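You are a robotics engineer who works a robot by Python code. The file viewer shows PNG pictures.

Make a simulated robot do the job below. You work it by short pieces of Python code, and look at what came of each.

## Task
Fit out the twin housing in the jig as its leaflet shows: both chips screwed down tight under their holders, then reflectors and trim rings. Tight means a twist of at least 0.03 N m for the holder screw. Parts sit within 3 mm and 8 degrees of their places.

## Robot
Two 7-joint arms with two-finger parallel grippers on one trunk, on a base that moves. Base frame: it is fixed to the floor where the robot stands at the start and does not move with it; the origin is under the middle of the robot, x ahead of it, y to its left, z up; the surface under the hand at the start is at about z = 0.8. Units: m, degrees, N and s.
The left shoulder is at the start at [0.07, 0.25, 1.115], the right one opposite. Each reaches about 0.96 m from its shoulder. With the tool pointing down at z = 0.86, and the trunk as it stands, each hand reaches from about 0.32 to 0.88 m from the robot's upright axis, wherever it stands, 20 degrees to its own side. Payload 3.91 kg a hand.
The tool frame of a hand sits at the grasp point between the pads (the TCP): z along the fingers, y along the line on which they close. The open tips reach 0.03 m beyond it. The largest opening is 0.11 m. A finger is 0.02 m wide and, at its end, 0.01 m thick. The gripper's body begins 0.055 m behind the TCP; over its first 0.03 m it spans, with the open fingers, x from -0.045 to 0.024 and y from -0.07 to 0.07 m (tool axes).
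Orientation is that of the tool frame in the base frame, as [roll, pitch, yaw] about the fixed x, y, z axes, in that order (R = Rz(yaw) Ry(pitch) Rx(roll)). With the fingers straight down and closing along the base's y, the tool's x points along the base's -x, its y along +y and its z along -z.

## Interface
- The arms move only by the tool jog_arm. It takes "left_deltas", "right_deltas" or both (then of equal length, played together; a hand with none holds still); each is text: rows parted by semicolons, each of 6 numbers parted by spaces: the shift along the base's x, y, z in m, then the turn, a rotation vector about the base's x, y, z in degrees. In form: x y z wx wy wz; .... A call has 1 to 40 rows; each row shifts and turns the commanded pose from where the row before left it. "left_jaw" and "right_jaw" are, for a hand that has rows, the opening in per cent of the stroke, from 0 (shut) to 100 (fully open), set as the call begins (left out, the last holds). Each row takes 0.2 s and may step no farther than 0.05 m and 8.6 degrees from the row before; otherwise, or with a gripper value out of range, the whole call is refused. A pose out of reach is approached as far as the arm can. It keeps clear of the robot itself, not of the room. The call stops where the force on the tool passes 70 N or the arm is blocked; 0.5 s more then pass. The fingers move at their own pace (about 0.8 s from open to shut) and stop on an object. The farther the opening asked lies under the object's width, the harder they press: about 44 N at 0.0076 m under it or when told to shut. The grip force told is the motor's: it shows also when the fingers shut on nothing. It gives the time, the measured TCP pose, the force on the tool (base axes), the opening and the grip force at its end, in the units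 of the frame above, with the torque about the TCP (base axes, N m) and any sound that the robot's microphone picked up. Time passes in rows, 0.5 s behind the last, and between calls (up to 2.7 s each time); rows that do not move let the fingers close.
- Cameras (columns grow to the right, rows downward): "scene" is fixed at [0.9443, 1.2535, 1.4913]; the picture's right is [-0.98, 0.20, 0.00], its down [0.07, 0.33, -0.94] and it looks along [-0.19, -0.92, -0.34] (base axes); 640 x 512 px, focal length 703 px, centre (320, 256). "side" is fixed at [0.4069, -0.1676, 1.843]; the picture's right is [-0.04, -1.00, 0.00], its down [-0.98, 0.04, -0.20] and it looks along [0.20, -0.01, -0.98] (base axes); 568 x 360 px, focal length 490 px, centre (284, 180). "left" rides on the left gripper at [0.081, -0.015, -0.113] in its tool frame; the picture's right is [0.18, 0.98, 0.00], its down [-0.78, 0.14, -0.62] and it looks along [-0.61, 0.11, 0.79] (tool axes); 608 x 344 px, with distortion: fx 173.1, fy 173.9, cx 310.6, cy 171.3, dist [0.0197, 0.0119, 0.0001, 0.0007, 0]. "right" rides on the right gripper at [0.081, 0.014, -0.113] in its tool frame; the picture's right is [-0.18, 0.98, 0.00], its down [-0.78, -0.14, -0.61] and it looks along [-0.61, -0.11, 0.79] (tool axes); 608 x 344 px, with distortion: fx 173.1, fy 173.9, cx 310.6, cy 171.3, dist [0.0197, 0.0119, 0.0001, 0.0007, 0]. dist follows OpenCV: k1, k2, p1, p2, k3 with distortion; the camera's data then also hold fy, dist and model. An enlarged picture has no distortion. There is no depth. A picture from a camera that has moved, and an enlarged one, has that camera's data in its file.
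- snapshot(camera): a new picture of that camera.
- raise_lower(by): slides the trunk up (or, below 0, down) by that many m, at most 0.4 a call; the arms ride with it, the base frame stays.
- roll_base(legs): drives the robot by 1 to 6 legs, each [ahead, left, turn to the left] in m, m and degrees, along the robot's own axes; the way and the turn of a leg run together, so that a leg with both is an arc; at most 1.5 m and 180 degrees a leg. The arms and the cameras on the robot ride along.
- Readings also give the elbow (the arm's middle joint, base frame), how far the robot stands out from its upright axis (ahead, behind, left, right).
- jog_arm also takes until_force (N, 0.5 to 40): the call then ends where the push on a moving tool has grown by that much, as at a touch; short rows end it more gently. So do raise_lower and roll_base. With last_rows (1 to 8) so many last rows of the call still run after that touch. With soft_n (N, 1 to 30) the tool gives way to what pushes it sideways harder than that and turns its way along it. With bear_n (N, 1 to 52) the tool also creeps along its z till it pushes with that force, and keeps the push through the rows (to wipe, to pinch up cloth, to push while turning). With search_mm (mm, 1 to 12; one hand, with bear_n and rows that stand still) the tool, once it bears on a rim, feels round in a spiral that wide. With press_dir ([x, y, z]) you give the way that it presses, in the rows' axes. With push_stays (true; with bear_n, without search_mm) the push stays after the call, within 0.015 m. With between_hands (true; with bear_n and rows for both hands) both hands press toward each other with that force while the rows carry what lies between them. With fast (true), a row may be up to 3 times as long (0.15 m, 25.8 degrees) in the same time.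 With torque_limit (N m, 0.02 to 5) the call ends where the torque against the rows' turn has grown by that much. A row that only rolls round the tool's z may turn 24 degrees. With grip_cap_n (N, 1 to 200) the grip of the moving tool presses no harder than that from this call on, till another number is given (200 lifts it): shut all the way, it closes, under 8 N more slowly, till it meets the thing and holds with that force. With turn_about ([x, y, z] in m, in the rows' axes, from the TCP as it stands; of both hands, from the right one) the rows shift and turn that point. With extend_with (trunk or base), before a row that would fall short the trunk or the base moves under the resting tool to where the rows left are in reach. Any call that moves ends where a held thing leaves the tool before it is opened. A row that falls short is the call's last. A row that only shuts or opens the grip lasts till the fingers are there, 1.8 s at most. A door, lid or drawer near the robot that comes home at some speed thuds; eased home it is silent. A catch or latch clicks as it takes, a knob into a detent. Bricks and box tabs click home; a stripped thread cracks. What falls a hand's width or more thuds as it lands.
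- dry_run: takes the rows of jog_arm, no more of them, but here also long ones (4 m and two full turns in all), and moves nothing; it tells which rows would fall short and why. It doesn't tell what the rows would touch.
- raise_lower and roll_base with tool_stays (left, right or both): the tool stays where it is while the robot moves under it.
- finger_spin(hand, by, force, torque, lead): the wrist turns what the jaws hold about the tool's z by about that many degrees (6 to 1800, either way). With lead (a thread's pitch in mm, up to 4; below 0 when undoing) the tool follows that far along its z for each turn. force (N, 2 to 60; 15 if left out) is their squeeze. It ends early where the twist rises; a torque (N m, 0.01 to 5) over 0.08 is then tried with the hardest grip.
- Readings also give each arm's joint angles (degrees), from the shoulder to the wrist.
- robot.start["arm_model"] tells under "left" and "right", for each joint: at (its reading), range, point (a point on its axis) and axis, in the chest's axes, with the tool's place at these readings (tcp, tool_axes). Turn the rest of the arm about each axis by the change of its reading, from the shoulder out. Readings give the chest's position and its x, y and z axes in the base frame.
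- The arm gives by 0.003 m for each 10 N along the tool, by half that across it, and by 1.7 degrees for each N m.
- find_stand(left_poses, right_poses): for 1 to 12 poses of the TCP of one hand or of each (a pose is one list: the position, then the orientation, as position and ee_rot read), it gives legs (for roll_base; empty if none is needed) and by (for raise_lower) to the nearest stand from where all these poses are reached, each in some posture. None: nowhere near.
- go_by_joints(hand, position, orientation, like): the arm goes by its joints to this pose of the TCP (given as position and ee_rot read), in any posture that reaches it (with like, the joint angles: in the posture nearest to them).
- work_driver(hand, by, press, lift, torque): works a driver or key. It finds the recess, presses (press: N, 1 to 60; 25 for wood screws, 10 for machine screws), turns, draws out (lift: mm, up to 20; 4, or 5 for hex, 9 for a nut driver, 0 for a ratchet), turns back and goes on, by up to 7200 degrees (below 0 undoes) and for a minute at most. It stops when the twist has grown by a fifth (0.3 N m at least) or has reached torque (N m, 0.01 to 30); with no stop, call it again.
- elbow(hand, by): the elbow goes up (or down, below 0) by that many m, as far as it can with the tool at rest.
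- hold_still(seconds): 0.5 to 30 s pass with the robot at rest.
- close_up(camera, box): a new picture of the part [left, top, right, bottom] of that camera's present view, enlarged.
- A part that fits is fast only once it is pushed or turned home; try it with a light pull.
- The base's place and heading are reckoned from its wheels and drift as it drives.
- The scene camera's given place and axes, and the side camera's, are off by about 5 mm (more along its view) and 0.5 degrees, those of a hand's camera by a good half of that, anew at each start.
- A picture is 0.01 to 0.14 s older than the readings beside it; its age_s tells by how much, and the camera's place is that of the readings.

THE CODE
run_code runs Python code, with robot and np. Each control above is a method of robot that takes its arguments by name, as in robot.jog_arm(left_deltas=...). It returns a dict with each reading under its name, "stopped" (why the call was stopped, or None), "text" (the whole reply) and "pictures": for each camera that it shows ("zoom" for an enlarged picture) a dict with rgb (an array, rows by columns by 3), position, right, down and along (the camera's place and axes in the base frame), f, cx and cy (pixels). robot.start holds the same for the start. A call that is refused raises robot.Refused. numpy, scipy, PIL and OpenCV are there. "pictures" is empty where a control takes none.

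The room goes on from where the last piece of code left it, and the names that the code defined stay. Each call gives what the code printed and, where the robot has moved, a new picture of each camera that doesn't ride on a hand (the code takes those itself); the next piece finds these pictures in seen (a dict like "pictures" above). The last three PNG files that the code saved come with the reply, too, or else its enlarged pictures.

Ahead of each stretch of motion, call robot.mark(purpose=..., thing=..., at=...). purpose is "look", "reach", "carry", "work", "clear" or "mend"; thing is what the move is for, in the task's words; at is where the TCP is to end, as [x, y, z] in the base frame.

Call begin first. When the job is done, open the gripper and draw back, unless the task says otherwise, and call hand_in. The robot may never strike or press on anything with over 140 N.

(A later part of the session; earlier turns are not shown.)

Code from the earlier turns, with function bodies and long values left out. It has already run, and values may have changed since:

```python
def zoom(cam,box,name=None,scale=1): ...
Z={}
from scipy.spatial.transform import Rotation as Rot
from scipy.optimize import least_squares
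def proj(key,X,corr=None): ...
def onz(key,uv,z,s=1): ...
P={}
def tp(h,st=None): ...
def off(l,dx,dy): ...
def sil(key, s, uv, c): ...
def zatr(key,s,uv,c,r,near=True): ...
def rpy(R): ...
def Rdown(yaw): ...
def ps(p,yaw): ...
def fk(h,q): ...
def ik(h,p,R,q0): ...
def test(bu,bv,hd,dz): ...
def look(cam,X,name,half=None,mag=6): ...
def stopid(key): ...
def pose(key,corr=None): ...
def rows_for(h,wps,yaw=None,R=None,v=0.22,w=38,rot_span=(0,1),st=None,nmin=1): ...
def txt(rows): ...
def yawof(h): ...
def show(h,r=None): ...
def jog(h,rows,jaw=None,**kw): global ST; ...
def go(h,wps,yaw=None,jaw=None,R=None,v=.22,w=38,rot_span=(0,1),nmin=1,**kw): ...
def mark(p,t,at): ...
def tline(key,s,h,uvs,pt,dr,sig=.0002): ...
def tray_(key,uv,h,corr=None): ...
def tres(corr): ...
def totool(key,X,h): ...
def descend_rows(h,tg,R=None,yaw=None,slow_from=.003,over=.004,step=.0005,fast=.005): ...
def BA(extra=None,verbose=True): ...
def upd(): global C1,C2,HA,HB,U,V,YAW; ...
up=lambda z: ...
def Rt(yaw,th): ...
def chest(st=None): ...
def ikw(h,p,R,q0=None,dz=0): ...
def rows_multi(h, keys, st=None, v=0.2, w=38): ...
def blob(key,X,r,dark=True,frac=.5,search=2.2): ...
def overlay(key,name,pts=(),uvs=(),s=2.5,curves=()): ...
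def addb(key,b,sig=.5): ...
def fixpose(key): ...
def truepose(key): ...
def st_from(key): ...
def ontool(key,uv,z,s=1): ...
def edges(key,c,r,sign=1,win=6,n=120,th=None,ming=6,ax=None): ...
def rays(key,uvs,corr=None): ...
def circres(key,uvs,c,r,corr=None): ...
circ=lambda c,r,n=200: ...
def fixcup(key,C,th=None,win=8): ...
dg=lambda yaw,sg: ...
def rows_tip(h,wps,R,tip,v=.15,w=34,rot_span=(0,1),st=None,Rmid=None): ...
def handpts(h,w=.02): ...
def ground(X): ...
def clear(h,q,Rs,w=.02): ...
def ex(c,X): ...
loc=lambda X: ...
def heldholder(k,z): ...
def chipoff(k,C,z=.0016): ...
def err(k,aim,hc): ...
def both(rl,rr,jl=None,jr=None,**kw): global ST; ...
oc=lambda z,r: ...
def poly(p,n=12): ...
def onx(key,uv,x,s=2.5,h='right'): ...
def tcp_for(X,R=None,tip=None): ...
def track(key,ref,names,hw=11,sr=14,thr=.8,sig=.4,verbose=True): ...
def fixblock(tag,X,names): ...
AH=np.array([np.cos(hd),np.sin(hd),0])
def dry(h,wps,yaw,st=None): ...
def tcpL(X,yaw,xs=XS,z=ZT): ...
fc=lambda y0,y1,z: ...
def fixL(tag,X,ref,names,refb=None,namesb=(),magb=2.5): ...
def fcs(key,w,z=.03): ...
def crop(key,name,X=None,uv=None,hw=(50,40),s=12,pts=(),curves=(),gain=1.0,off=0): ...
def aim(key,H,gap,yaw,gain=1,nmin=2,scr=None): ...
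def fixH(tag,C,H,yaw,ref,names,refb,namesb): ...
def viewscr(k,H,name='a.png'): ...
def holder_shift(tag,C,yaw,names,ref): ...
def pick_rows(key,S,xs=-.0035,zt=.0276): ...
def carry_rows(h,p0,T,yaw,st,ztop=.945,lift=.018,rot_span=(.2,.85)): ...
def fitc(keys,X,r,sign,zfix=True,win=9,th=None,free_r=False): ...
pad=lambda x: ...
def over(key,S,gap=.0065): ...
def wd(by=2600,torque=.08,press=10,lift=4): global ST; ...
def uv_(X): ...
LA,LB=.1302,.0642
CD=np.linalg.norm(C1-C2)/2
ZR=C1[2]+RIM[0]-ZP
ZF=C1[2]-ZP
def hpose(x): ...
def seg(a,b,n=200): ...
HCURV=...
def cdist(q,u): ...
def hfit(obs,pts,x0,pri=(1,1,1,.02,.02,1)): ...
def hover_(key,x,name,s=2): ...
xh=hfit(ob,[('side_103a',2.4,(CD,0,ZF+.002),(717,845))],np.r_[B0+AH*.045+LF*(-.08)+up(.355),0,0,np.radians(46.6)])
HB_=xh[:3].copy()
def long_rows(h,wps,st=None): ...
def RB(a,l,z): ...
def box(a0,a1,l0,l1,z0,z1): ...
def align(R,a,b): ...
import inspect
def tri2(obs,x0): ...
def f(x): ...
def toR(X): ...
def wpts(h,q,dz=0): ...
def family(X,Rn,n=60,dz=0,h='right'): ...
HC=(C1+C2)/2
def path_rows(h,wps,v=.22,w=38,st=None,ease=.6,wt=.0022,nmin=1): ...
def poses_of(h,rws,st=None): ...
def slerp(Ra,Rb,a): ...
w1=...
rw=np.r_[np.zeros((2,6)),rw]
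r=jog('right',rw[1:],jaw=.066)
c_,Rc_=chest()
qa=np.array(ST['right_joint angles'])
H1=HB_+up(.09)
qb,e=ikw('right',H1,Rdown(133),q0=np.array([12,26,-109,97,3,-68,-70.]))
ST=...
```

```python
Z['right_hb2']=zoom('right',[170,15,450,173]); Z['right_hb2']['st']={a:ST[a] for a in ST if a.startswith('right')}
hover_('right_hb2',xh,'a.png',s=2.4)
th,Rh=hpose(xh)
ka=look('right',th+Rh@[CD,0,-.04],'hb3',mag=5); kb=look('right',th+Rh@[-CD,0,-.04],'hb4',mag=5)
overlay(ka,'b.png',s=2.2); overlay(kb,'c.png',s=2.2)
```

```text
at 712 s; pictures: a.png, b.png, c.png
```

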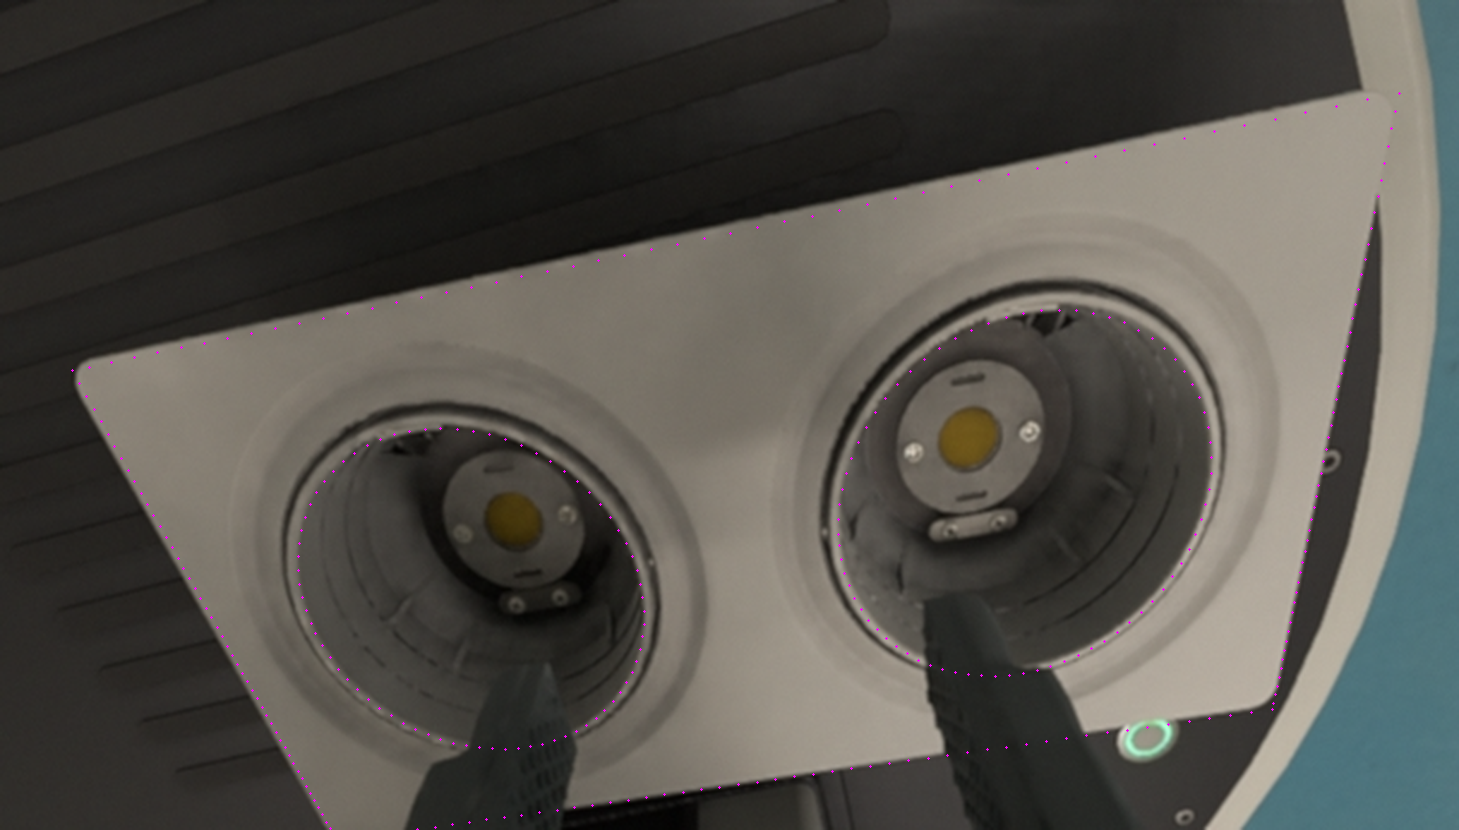

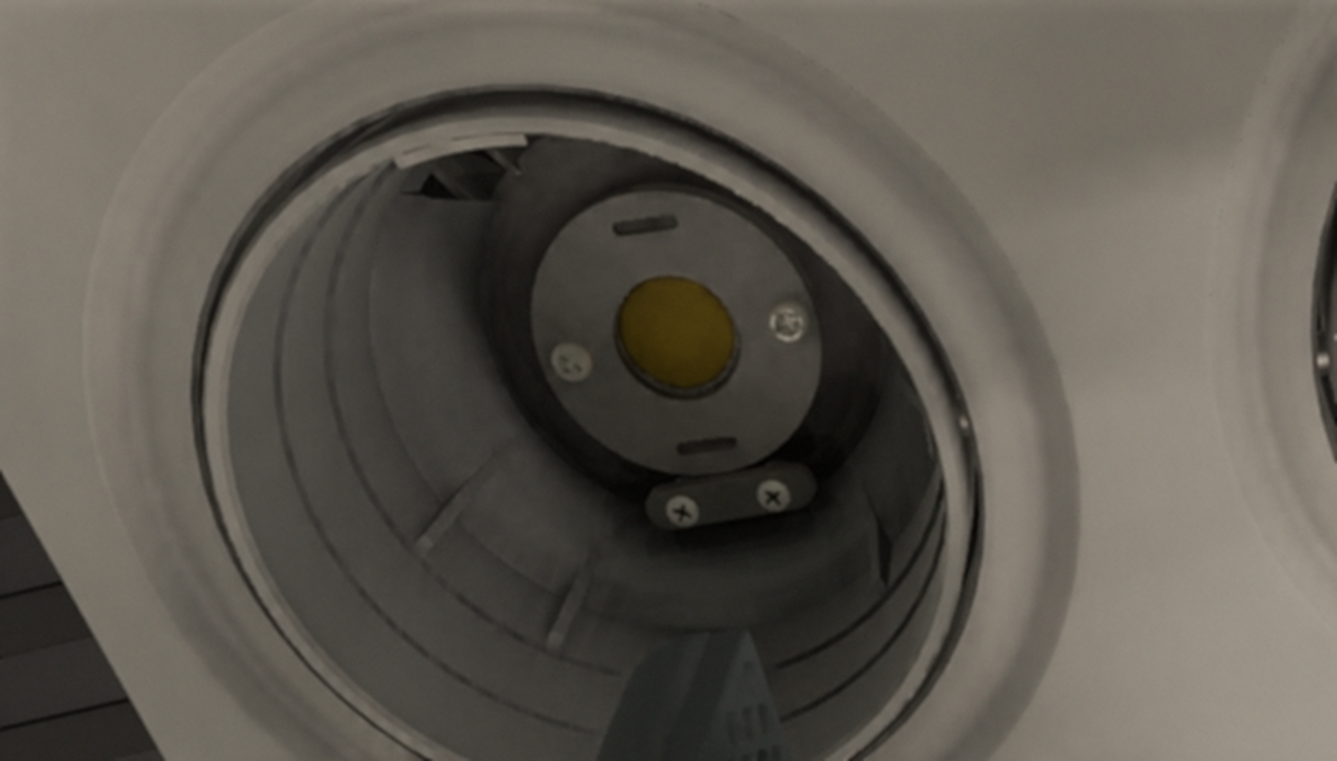

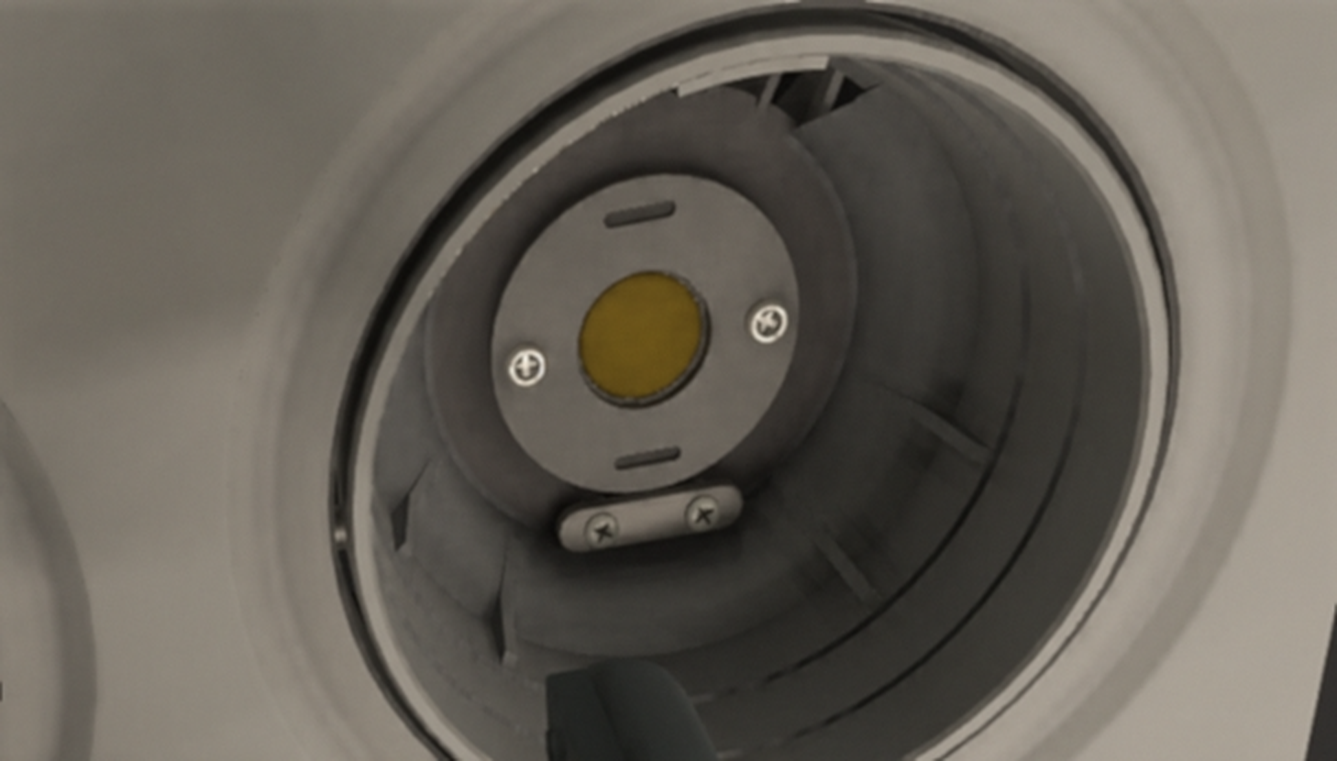

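```python
from scipy.ndimage import map_coordinates, gaussian_filter
def edge_pts(key,curve,win=5,sign=0,ming=6,mask=None,step=4):
    g=gaussian_filter(Z[key]['rgb'].astype(float).mean(2),.8); q=proj(key,curve); H,W=g.shape; out=[]
    tg=np.gradient(q,axis=0); n=np.c_[-tg[:,1],tg[:,0]]; n/=np.linalg.norm(n,axis=1)[:,None]+1e-9
    s=np.arange(-win,win+.01,.25)
    for i in range(0,len(q),step):
        if not(win+1<q[i,0]<W-win-1 and win+1<q[i,1]<H-win-1): continue
        if mask is not None and not mask(q[i]): continue
        pp=q[i]+s[:,None]*n[i]; v=map_coordinates(g,[pp[:,1]-.5,pp[:,0]-.5],order=1); d=np.gradient(v)*4
        d=np.abs(d) if sign==0 else d*sign; j=d.argmax()
        if d[j]>ming and 0<j<len(s)-1: out.append(pp[j])
    return np.array(out)
def hauto(key,x0,names,mask=None,win=5,pri=(1,1,1,.02,.02,1)):
    x=x0.copy()
    for it in range(2):
        t,Rx=hpose(x); E={}
        for nme in names:
            c=HCURV[nme]; c=c[12:-12] if nme[0]=='e' else c
            E[nme]=edge_pts(key,t+c@Rx.T,win=win if it==0 else 2.5,mask=mask)
        def f(y):
            t,Ry=hpose(y); r=[]
            for nme in names:
                q=proj(key,t+HCURV[nme]@Ry.T); r+=[cdist(q,uv) for uv in E[nme]]
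            return np.r_[r,(y-x0)/np.array(pri)]
        o=least_squares(f,x,x_scale=[.001]*3+[.01]*3,loss='soft_l1',f_scale=.4); x=o.x
    print({k:len(v) for k,v in E.items()},'med',np.median(np.abs(o.fun)).round(2),x[:3].round(4),np.degrees(x[3:]).round(2)); return x,E
msk=lambda q: not((165<q[0]<245 and q[1]>270) or (380<q[0]<500 and q[1]>240))
xh2,E=hauto('right_hb2',xh,['ePU','eMU','ePV','eMV','r1','r2'],mask=msk)
t,Rx=hpose(xh2); overlay('right_hb2','a.png',s=2.4,curves=[t+c[::4]@Rx.T for c in HCURV.values()],uvs=[u for v in E.values() for u in v[::3]])
print('in tool',totool('right_hb2',t,'right')*1000, totool('right_hb2',t+Rx@[.1,0,0],'right')*1000, totool('right_hb2',t+Rx@[0,.1,0],'right')*1000)
print(truepose('right_hb2')[0], tp('right')[0])
```

```text
{'ePU': 44, 'eMU': 40, 'ePV': 44, 'eMV': 19, 'r1': 48, 'r2': 28} med 0.27 [0.1441 0.0202 0.3444] [ 0.18  0.16 43.02]
in tool [ 0.3174 -0.3104 88.847 ] [   0.5557 -100.3096   89.1665] [-99.6818  -0.5498  88.5175]
[0.1436 0.0202 0.4332] [0.1437 0.0209 0.4331]
at 712 s; pictures: a.png
```

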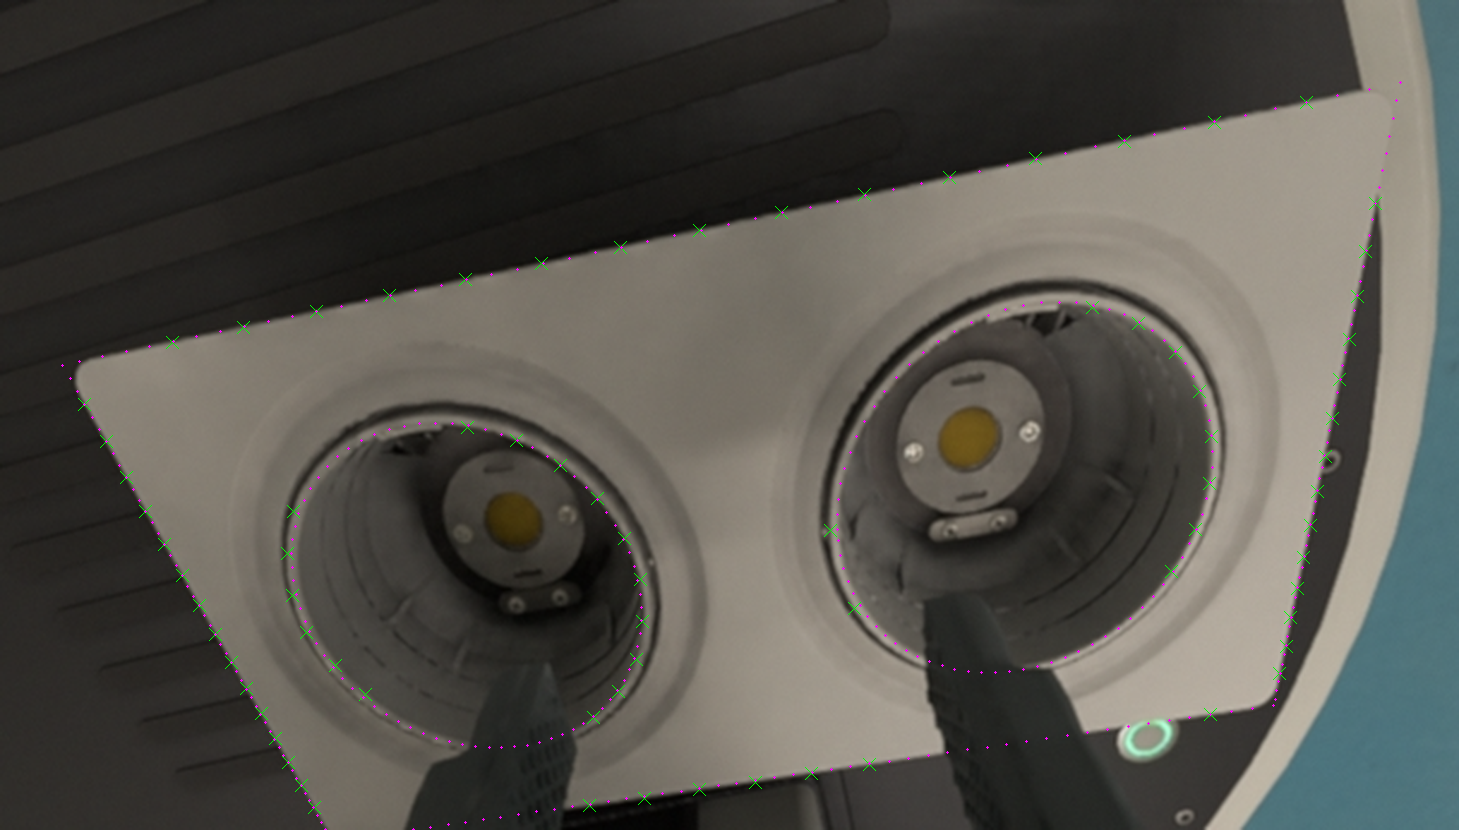

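```python
p,R=tp('right'); G=p+R@np.array([.0003,-.0003,.0888-.009])
mark('mend','twin housing on the base deck',G)
go('right',[G],R=R,v=.09); 
r=jog('right',np.zeros((1,6)),jaw=0,grip_cap_n=200)
Z['right_hg']=robot.snapshot(camera='right')['pictures']['right']; overlay('right_hg','c.png',s=2.2)
```

```text
right t 713.1 p [0.1428, 0.0205, 0.3534] rot [180.0, 0.0, -46.8] yaw 133.2 F [0.6, 0.2, 0.7] M [0.01, -0.01, -0.01] w 0.0656 0.1 q [9.9, 21.8, -109.3, 82.7, 2.7, -59.2, -70.1] stopped: None []
right t 714.0 p [0.1429, 0.0204, 0.3532] rot [179.8, 0.1, -47.0] yaw 133.0 F [-1.0, 0.3, 1.8] M [0.01, -0.1, 0.0] w 0.0546 44.0 q [10.0, 21.8, -109.3, 82.7, 2.9, -59.1, -70.2] stopped: None []
at 714 s; pictures: scene, side, c.png
```

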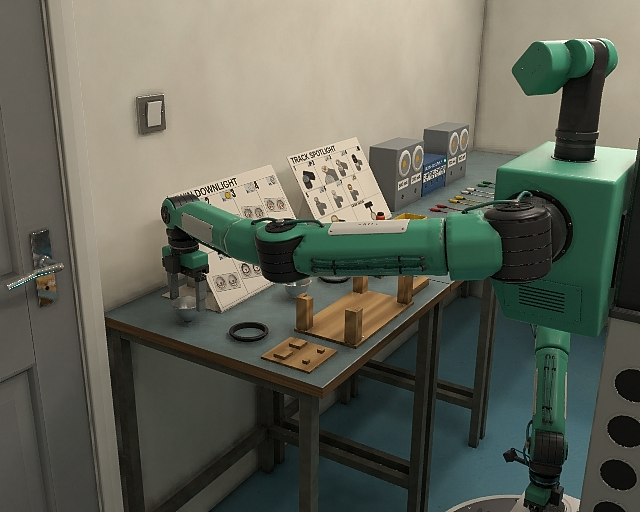

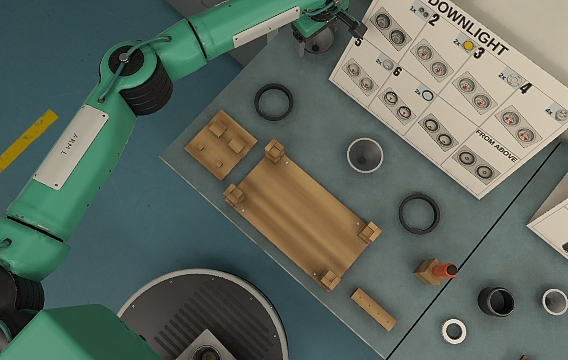

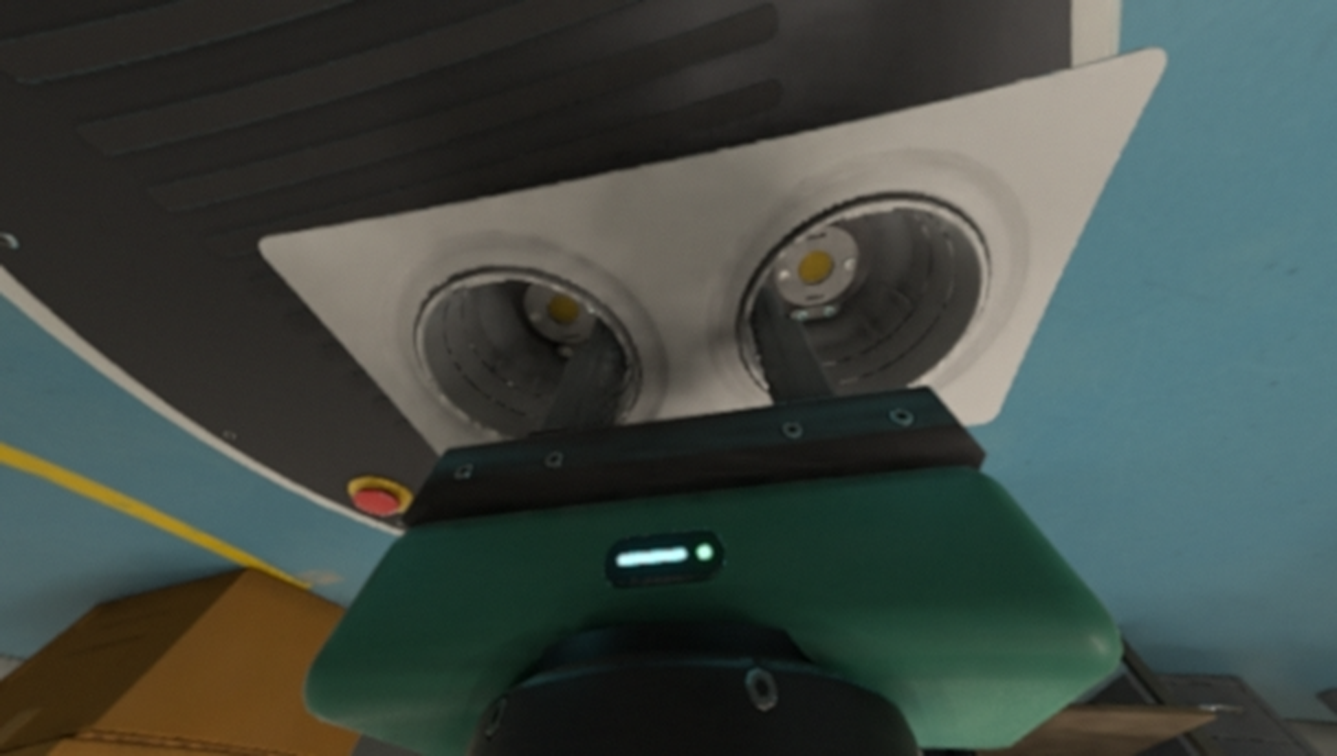

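```python
show('left'); print(ST['chest position'])
p,R=tp('right'); RJ=Rdown(136.6)
HOV=np.r_[HC[:2],.8835+.009+.030]
wup=[(RB(.075,-.10,.42),R),(RB(.15,-.28,.54),R),(RB(.19,-.47,.72),R),(RB(.22,-.55,.90),R),(RB(.28,-.53,.995),R),(RB(.39,-.38,1.01),R),(RB(.44,-.20,1.01),slerp(R,RJ,.5)),(RB(.483,-.01,1.0),RJ),(np.r_[HC[:2],.975],RJ),(HOV,RJ)]
print(robot.dry_run(right_deltas=txt(long_rows('right',[(p+up(.03),R)]+wup)))['text'])
mark('mend','twin housing back into the jig',p+up(.03))
r=jog('right',np.array([[0,0,.003,0,0,0],[0,0,.006,0,0,0],[0,0,.009,0,0,0]]+[np.r_[AH*.002+up(.008),0,0,0],np.r_[AH*.003+up(.005),0,0,0]]))
Z['right_hg']=robot.snapshot(camera='right')['pictures']['right']; overlay('right_hg','c.png',s=2.2)
```

```text
left t 714.0 p [0.9296, -0.2585, 0.8707] rot [180.0, 0.0, -143.5] yaw 36.5 F [-0.2, 0.6, -0.5] M [-0.03, 0.01, 0.01] w 0.0863 0.0 q [81.5, 19.3, -79.0, 40.8, -101.5, 89.1, -79.2] stopped: None []
[0.1745, 0.1127, 1.1255]
every row is in reach
right t 715.6 p [0.1466, 0.0174, 0.3849] rot [179.8, 0.0, -47.0] yaw 133.0 F [0.8, 0.7, -5.3] M [0.03, 0.02, -0.03] w 0.0546 43.8 q [11.1, 24.1, -109.1, 89.7, 3.2, -63.6, -70.6] stopped: None []
at 716 s; pictures: scene, side, c.png
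```

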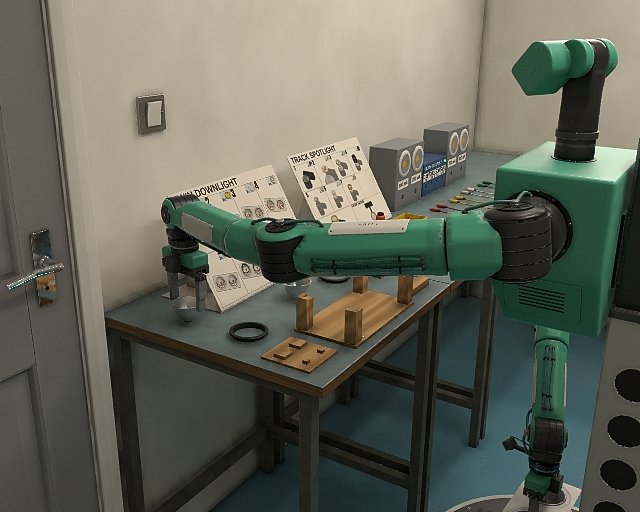

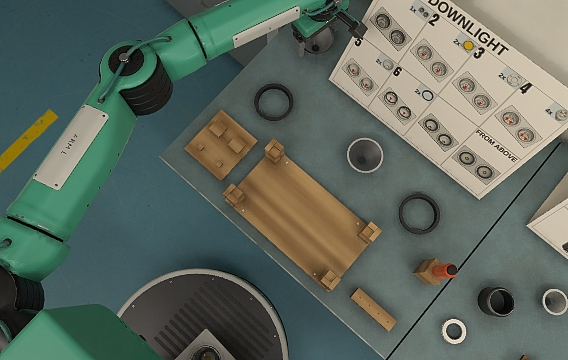

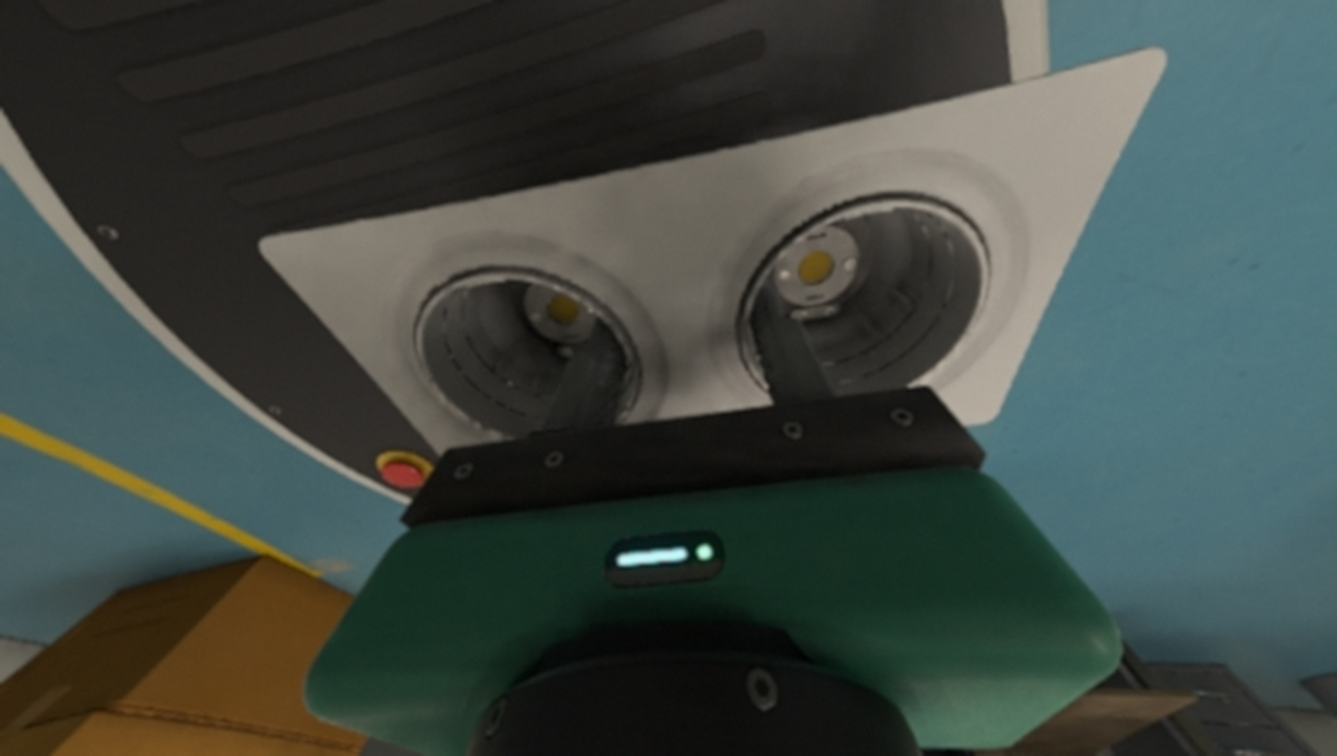

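```python
rw=path_rows('right',wup[:5],v=.2,w=35,ease=.6); print(len(rw))
d=robot.dry_run(right_deltas=txt(rw))['text']; print(d)
if d.startswith('every'):
    mark('mend','twin housing back into the jig',wup[4][0])
    r=jog('right',rw); show('left'); print(toR(r['right_elbow']),r['chest position'])
    Z['right_hg2']=robot.snapshot(camera='right')['pictures']['right']; overlay('right_hg2','c.png',s=2.2)
```

```text
26
every row is in reach
right t 721.9 p [0.0095, -0.4654, 0.9943] rot [179.9, 0.1, -47.0] yaw 133.0 F [0.0, -0.3, -5.5] M [0.01, -0.01, -0.01] w 0.0546 43.6 q [44.8, 125.5, -51.1, 131.3, 108.3, -73.9, -164.5] stopped: None []
left t 721.9 p [0.9281, -0.2608, 0.8706] rot [180.0, 0.1, -143.5] yaw 36.5 F [-0.2, -0.4, -0.1] M [-0.02, -0.01, 0.01] w 0.0863 0.0 q [81.9, 19.4, -78.7, 41.1, -101.5, 89.7, -79.1] stopped: None []
[-0.0753 -0.5823  1.2816] [0.1722, 0.1096, 1.1177]
at 722 s; pictures: scene, side, c.png
```

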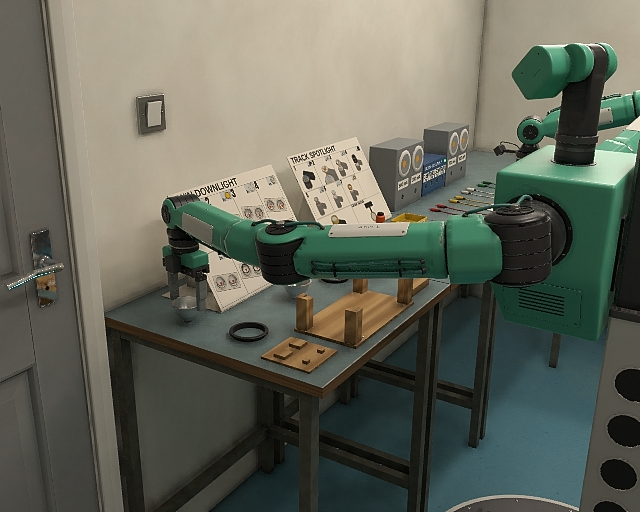

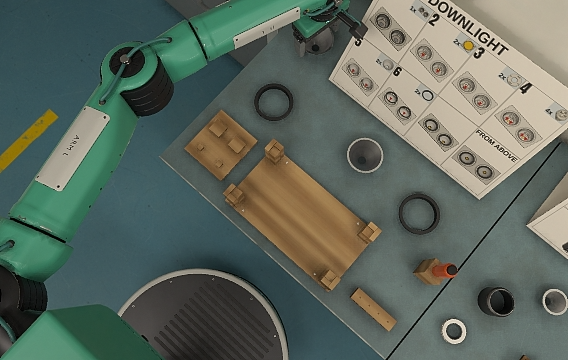

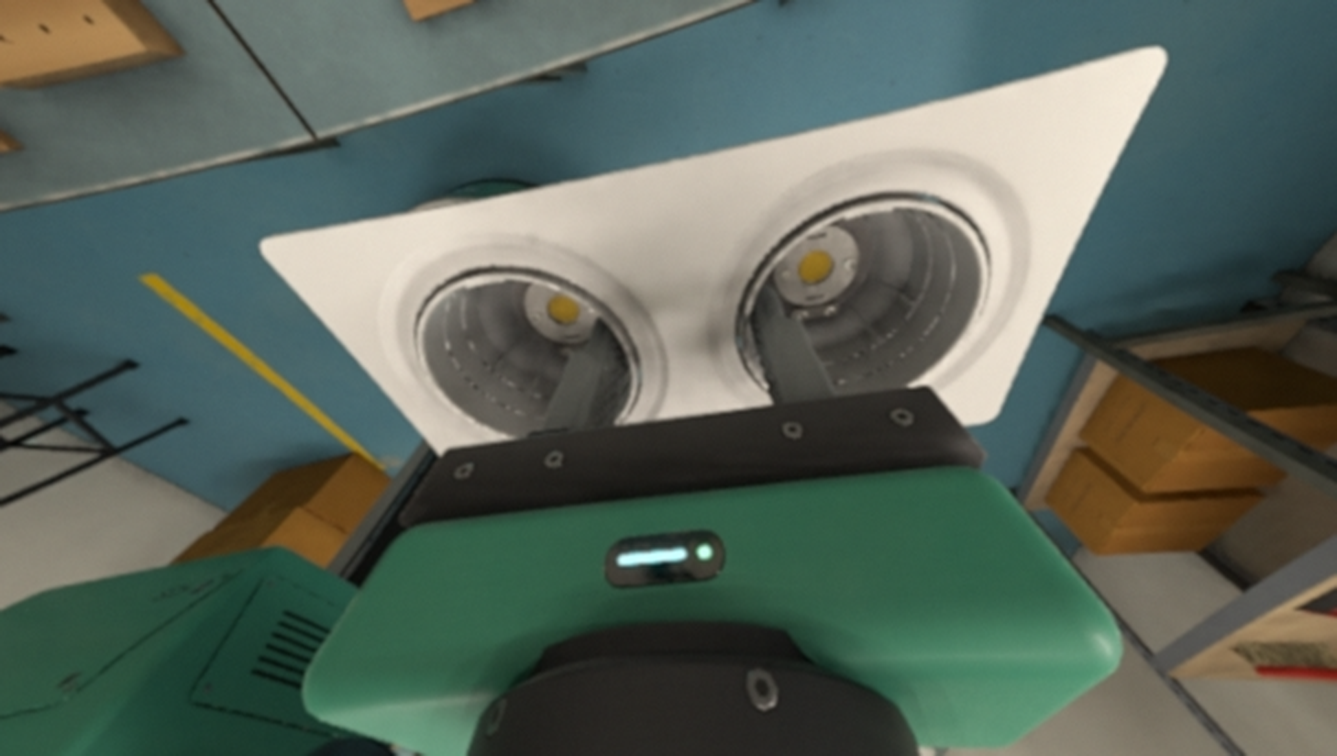

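```python
Z['right_hg3']=zoom('right',[105,10,540,256]); Z['right_hg3']['st']={a:ST[a] for a in ST if a.startswith('right')}
pt,Rt_=truepose('right_hg3')
M_=np.array([[0,-1,0],[-1,0,0],[0,0,-1.]])  # housing axes in tool frame
x0=np.r_[pt+Rt_@[0,0,.009],Rot.from_matrix(Rt_@M_).as_euler('xyz')]
def mskh(q): return q[1]<(268-(q[0]-130)*.125) and not(200<q[0]<270 and q[1]>205) and not(320<q[0]<400 and q[1]>170)
xg,E=hauto('right_hg3',x0,['ePU','eMU','ePV','eMV','r1','r2'],mask=mskh,pri=(.003,.003,.003,.02,.02,.02))
t,Rx=hpose(xg); overlay('right_hg3','a.png',s=2.4,curves=[t+c[::4]@Rx.T for c in HCURV.values()],uvs=[u for v in E.values() for u in v[::3]])
hT=Rt_.T@(t-pt); hR=Rt_.T@Rx; print(hT*1000,np.degrees(Rot.from_matrix(hR@M_.T).as_rotvec()))
```

```text
{'ePU': 35, 'eMU': 36, 'ePV': 44, 'eMV': 0, 'r1': 29, 'r2': 32} med 0.26 [ 0.0093 -0.4634  0.9853] [ 0.03  0.08 43.13]
[-0.7729 -0.1554  9.0644] [-0.1001  0.2328  0.0174]
at 722 s; pictures: a.png
```

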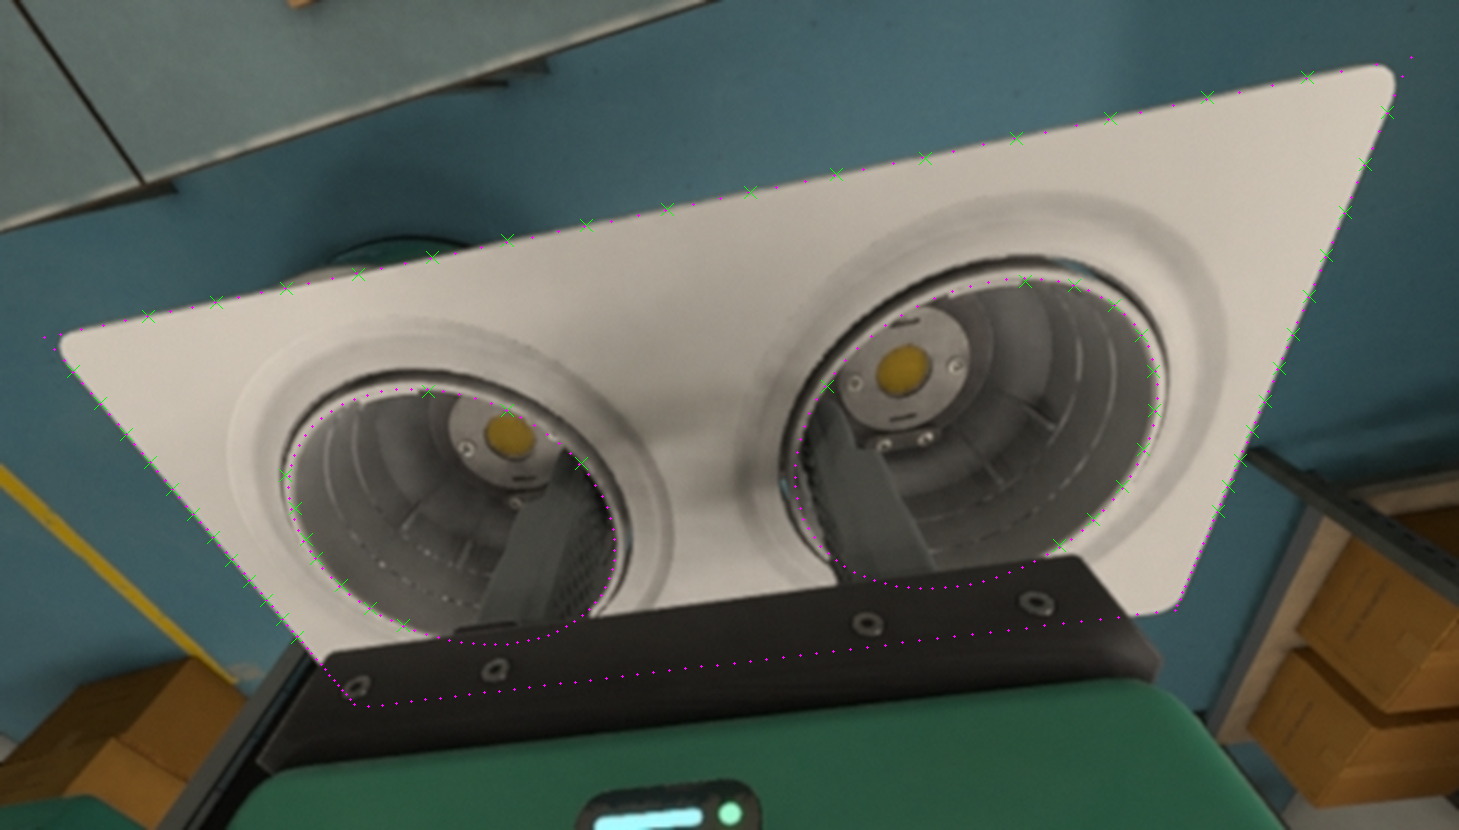

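```python
RHJ=Rot.from_euler('z',46.58,degrees=True).as_matrix(); RJ=RHJ@hR.T
TJ=np.r_[HC[:2],.8835]-RJ@hT; HOV=TJ+up(.012); print(TJ,rpy(RJ))
p,R=tp('right')
w2=[(RB(.385,-.39,1.01),R),(RB(.44,-.20,1.01),slerp(R,RJ,.5)),(RB(.483,-.02,1.0),RJ),(np.r_[TJ[:2],.97],RJ),(np.r_[TJ[:2],.93],RJ),(HOV,RJ)]
rw=path_rows('right',w2,v=.17,w=35,ease=.85); print(len(rw))
d=robot.dry_run(right_deltas=txt(rw))['text']; print(d)
if d.startswith('every'):
    mark('mend','twin housing back into the jig',TJ)
    r=jog('right',rw); show('left'); print(toR(r['right_elbow']),r['chest position'])
    Z['right_hj']=robot.snapshot(camera='right')['pictures']['right']; overlay('right_hj','c.png',s=2.2,pts=[P[n] for n in ['q1','q2','q3','q4','q5','q6']])
    print({n:P[n].round(4) for n in ['q1','q2','q3','q4','q5','q6']})
```

```text
[ 0.5417 -0.2082  0.8926] [-179.8999    0.2328  -43.4024]
27
every row is in reach
right t 728.5 p [0.5407, -0.2082, 0.9041] rot [179.9, 0.2, -43.6] yaw 136.4 F [-0.5, 0.3, -4.5] M [-0.04, -0.03, -0.01] w 0.0546 43.5 q [83.5, 17.0, -86.7, 105.8, 84.4, -93.0, -91.4] stopped: None []
left t 728.5 p [0.9287, -0.2592, 0.8697] rot [180.0, 0.0, -143.5] yaw 36.5 F [-0.3, 0.3, -0.5] M [-0.06, 0.04, -0.02] w 0.0863 0.0 q [81.5, 19.7, -78.4, 41.7, -102.0, 89.6, -78.7] stopped: None []
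[ 0.4563 -0.3442  1.079 ] [0.1761, 0.1102, 1.1238]
{'q1': array([ 0.5176, -0.3425,  0.883 ]), 'q2': array([ 0.5106, -0.3356,  0.8824]), 'q3': array([ 0.4786, -0.3442,  0.883 ]), 'q4': array([ 0.4855, -0.3365,  0.8833]), 'q5': array([ 0.584 , -0.0526,  0.883 ]), 'q6': array([ 0.3886, -0.2582,  0.8826])}
at 728 s; pictures: scene, side, c.png
```

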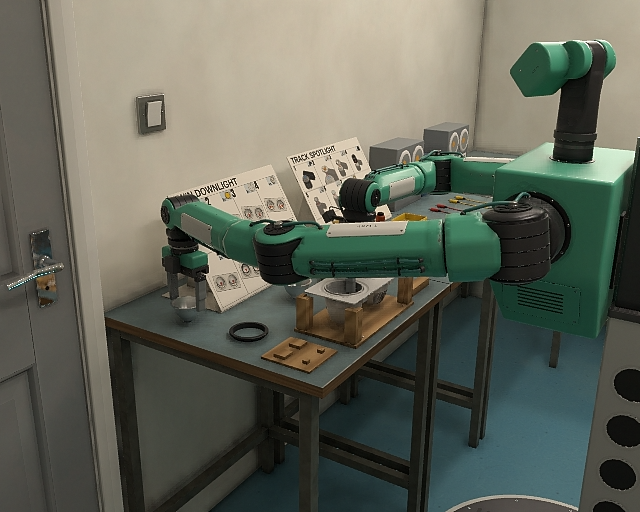

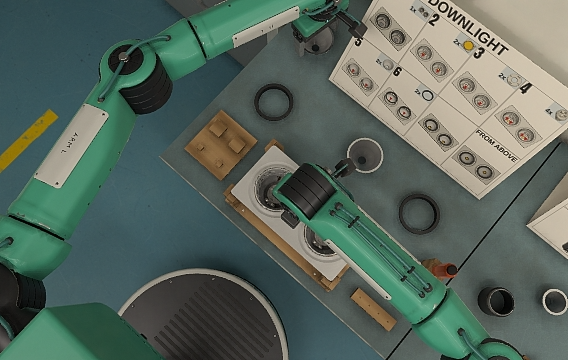

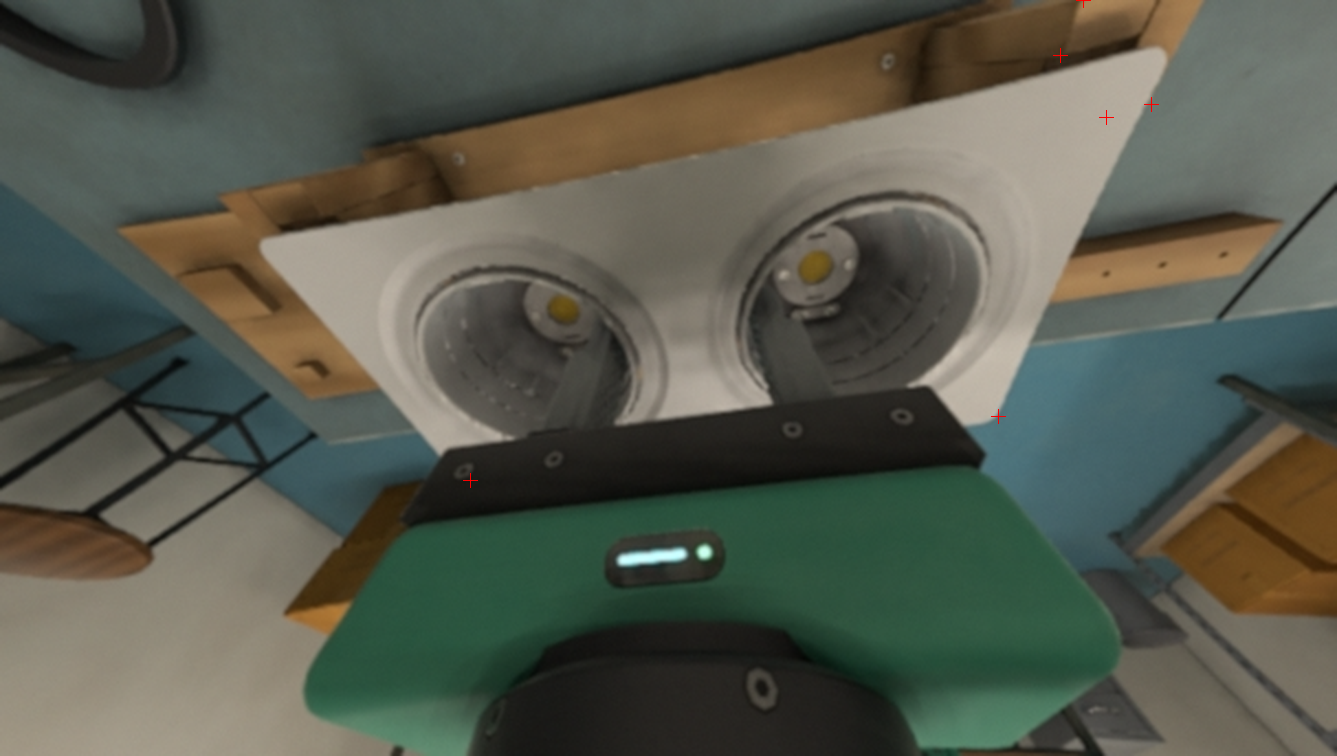

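```python
print([(k,int(Z[k]['f'])) for k in Z if k.startswith('side')])
print([(k,int(Z[k]['f'])) for k in Z if k.startswith('scene')])
Z['side_hj']=zoom('side',[190,130,450,295]); Z['scene_hj']=zoom('scene',[280,245,430,365])
xj0=np.r_[HC[:2],.8835,0,0,np.radians(46.58)]; xn0=xj0+[0,0,.012,0,0,0]
hover_('side_hj',xn0,'a.png',s=2.4); hover_('scene_hj',xn0,'b.png',s=2)
```

```text
[('side_tray', 2930), ('side_c1', 2930), ('side_c2', 2930), ('side_r1', 2930), ('side_r2', 2930), ('side_r3', 2930), ('side_r4', 2930), ('side_s', 2930), ('side_lf', 860), ('side_tmp', 490), ('side_d', 2930), ('side_5', 2930), ('side_14', 2930), ('side_14b', 2940), ('side_15b', 2940), ('side_16b', 2940), ('side_17b', 2930), ('side_19b', 2930), ('side_30', 2930), ('side_39', 2930), ('side_50s', 2930), ('side_73', 1960), ('side_84c2', 2930), ('side_84RF1', 2930), ('side_84RF2', 2940), ('side_84RG1', 2930), ('side_84RG2', 2930), ('side_85c1', 2930), ('side_88', 2930), ('side_93', 2930), ('side_103a', 1856), ('side_103j', 1174), ('side_104', 490), ('side_105', 2930), ('side_now', 490), ('side_dput1', 2940), ('side_dput3', 2940)]
[('scene_tray', 4236), ('scene_h', 4236), ('scene_g', 4236), ('scene_r', 4092), ('scene_r2', 4236), ('scene_d', 4236), ('scene_0', 703), ('scene_tmp', 703), ('scene_2', 4236), ('scene_3', 4236), ('scene_5', 4187), ('scene_7', 4207), ('scene_8', 4207), ('scene_17c', 4207), ('scene_18c', 4187), ('scene_46', 4187), ('scene_49', 4236), ('scene_51', 4187), ('scene_54', 4187), ('scene_55', 4207), ('scene_56', 4207), ('scene_64', 4207), ('scene_65', 4207), ('scene_66', 4207), ('scene_67', 4207), ('scene_68', 4207), ('scene_80', 4236), ('scene_84RF1', 4207), ('scene_84RF2', 4187), ('scene_84RG1', 4236), ('scene_84RG2', 4207), ('scene_101', 4187), ('scene_102', 4187), ('scene_103a',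 3914), ('scene_103j', 2813), ('scene_104', 703), ('scene_105', 4187), ('scene_now', 703), ('scene_dput1', 4187), ('scene_dput2', 4207)]
at 728 s; pictures: a.png, b.png
```

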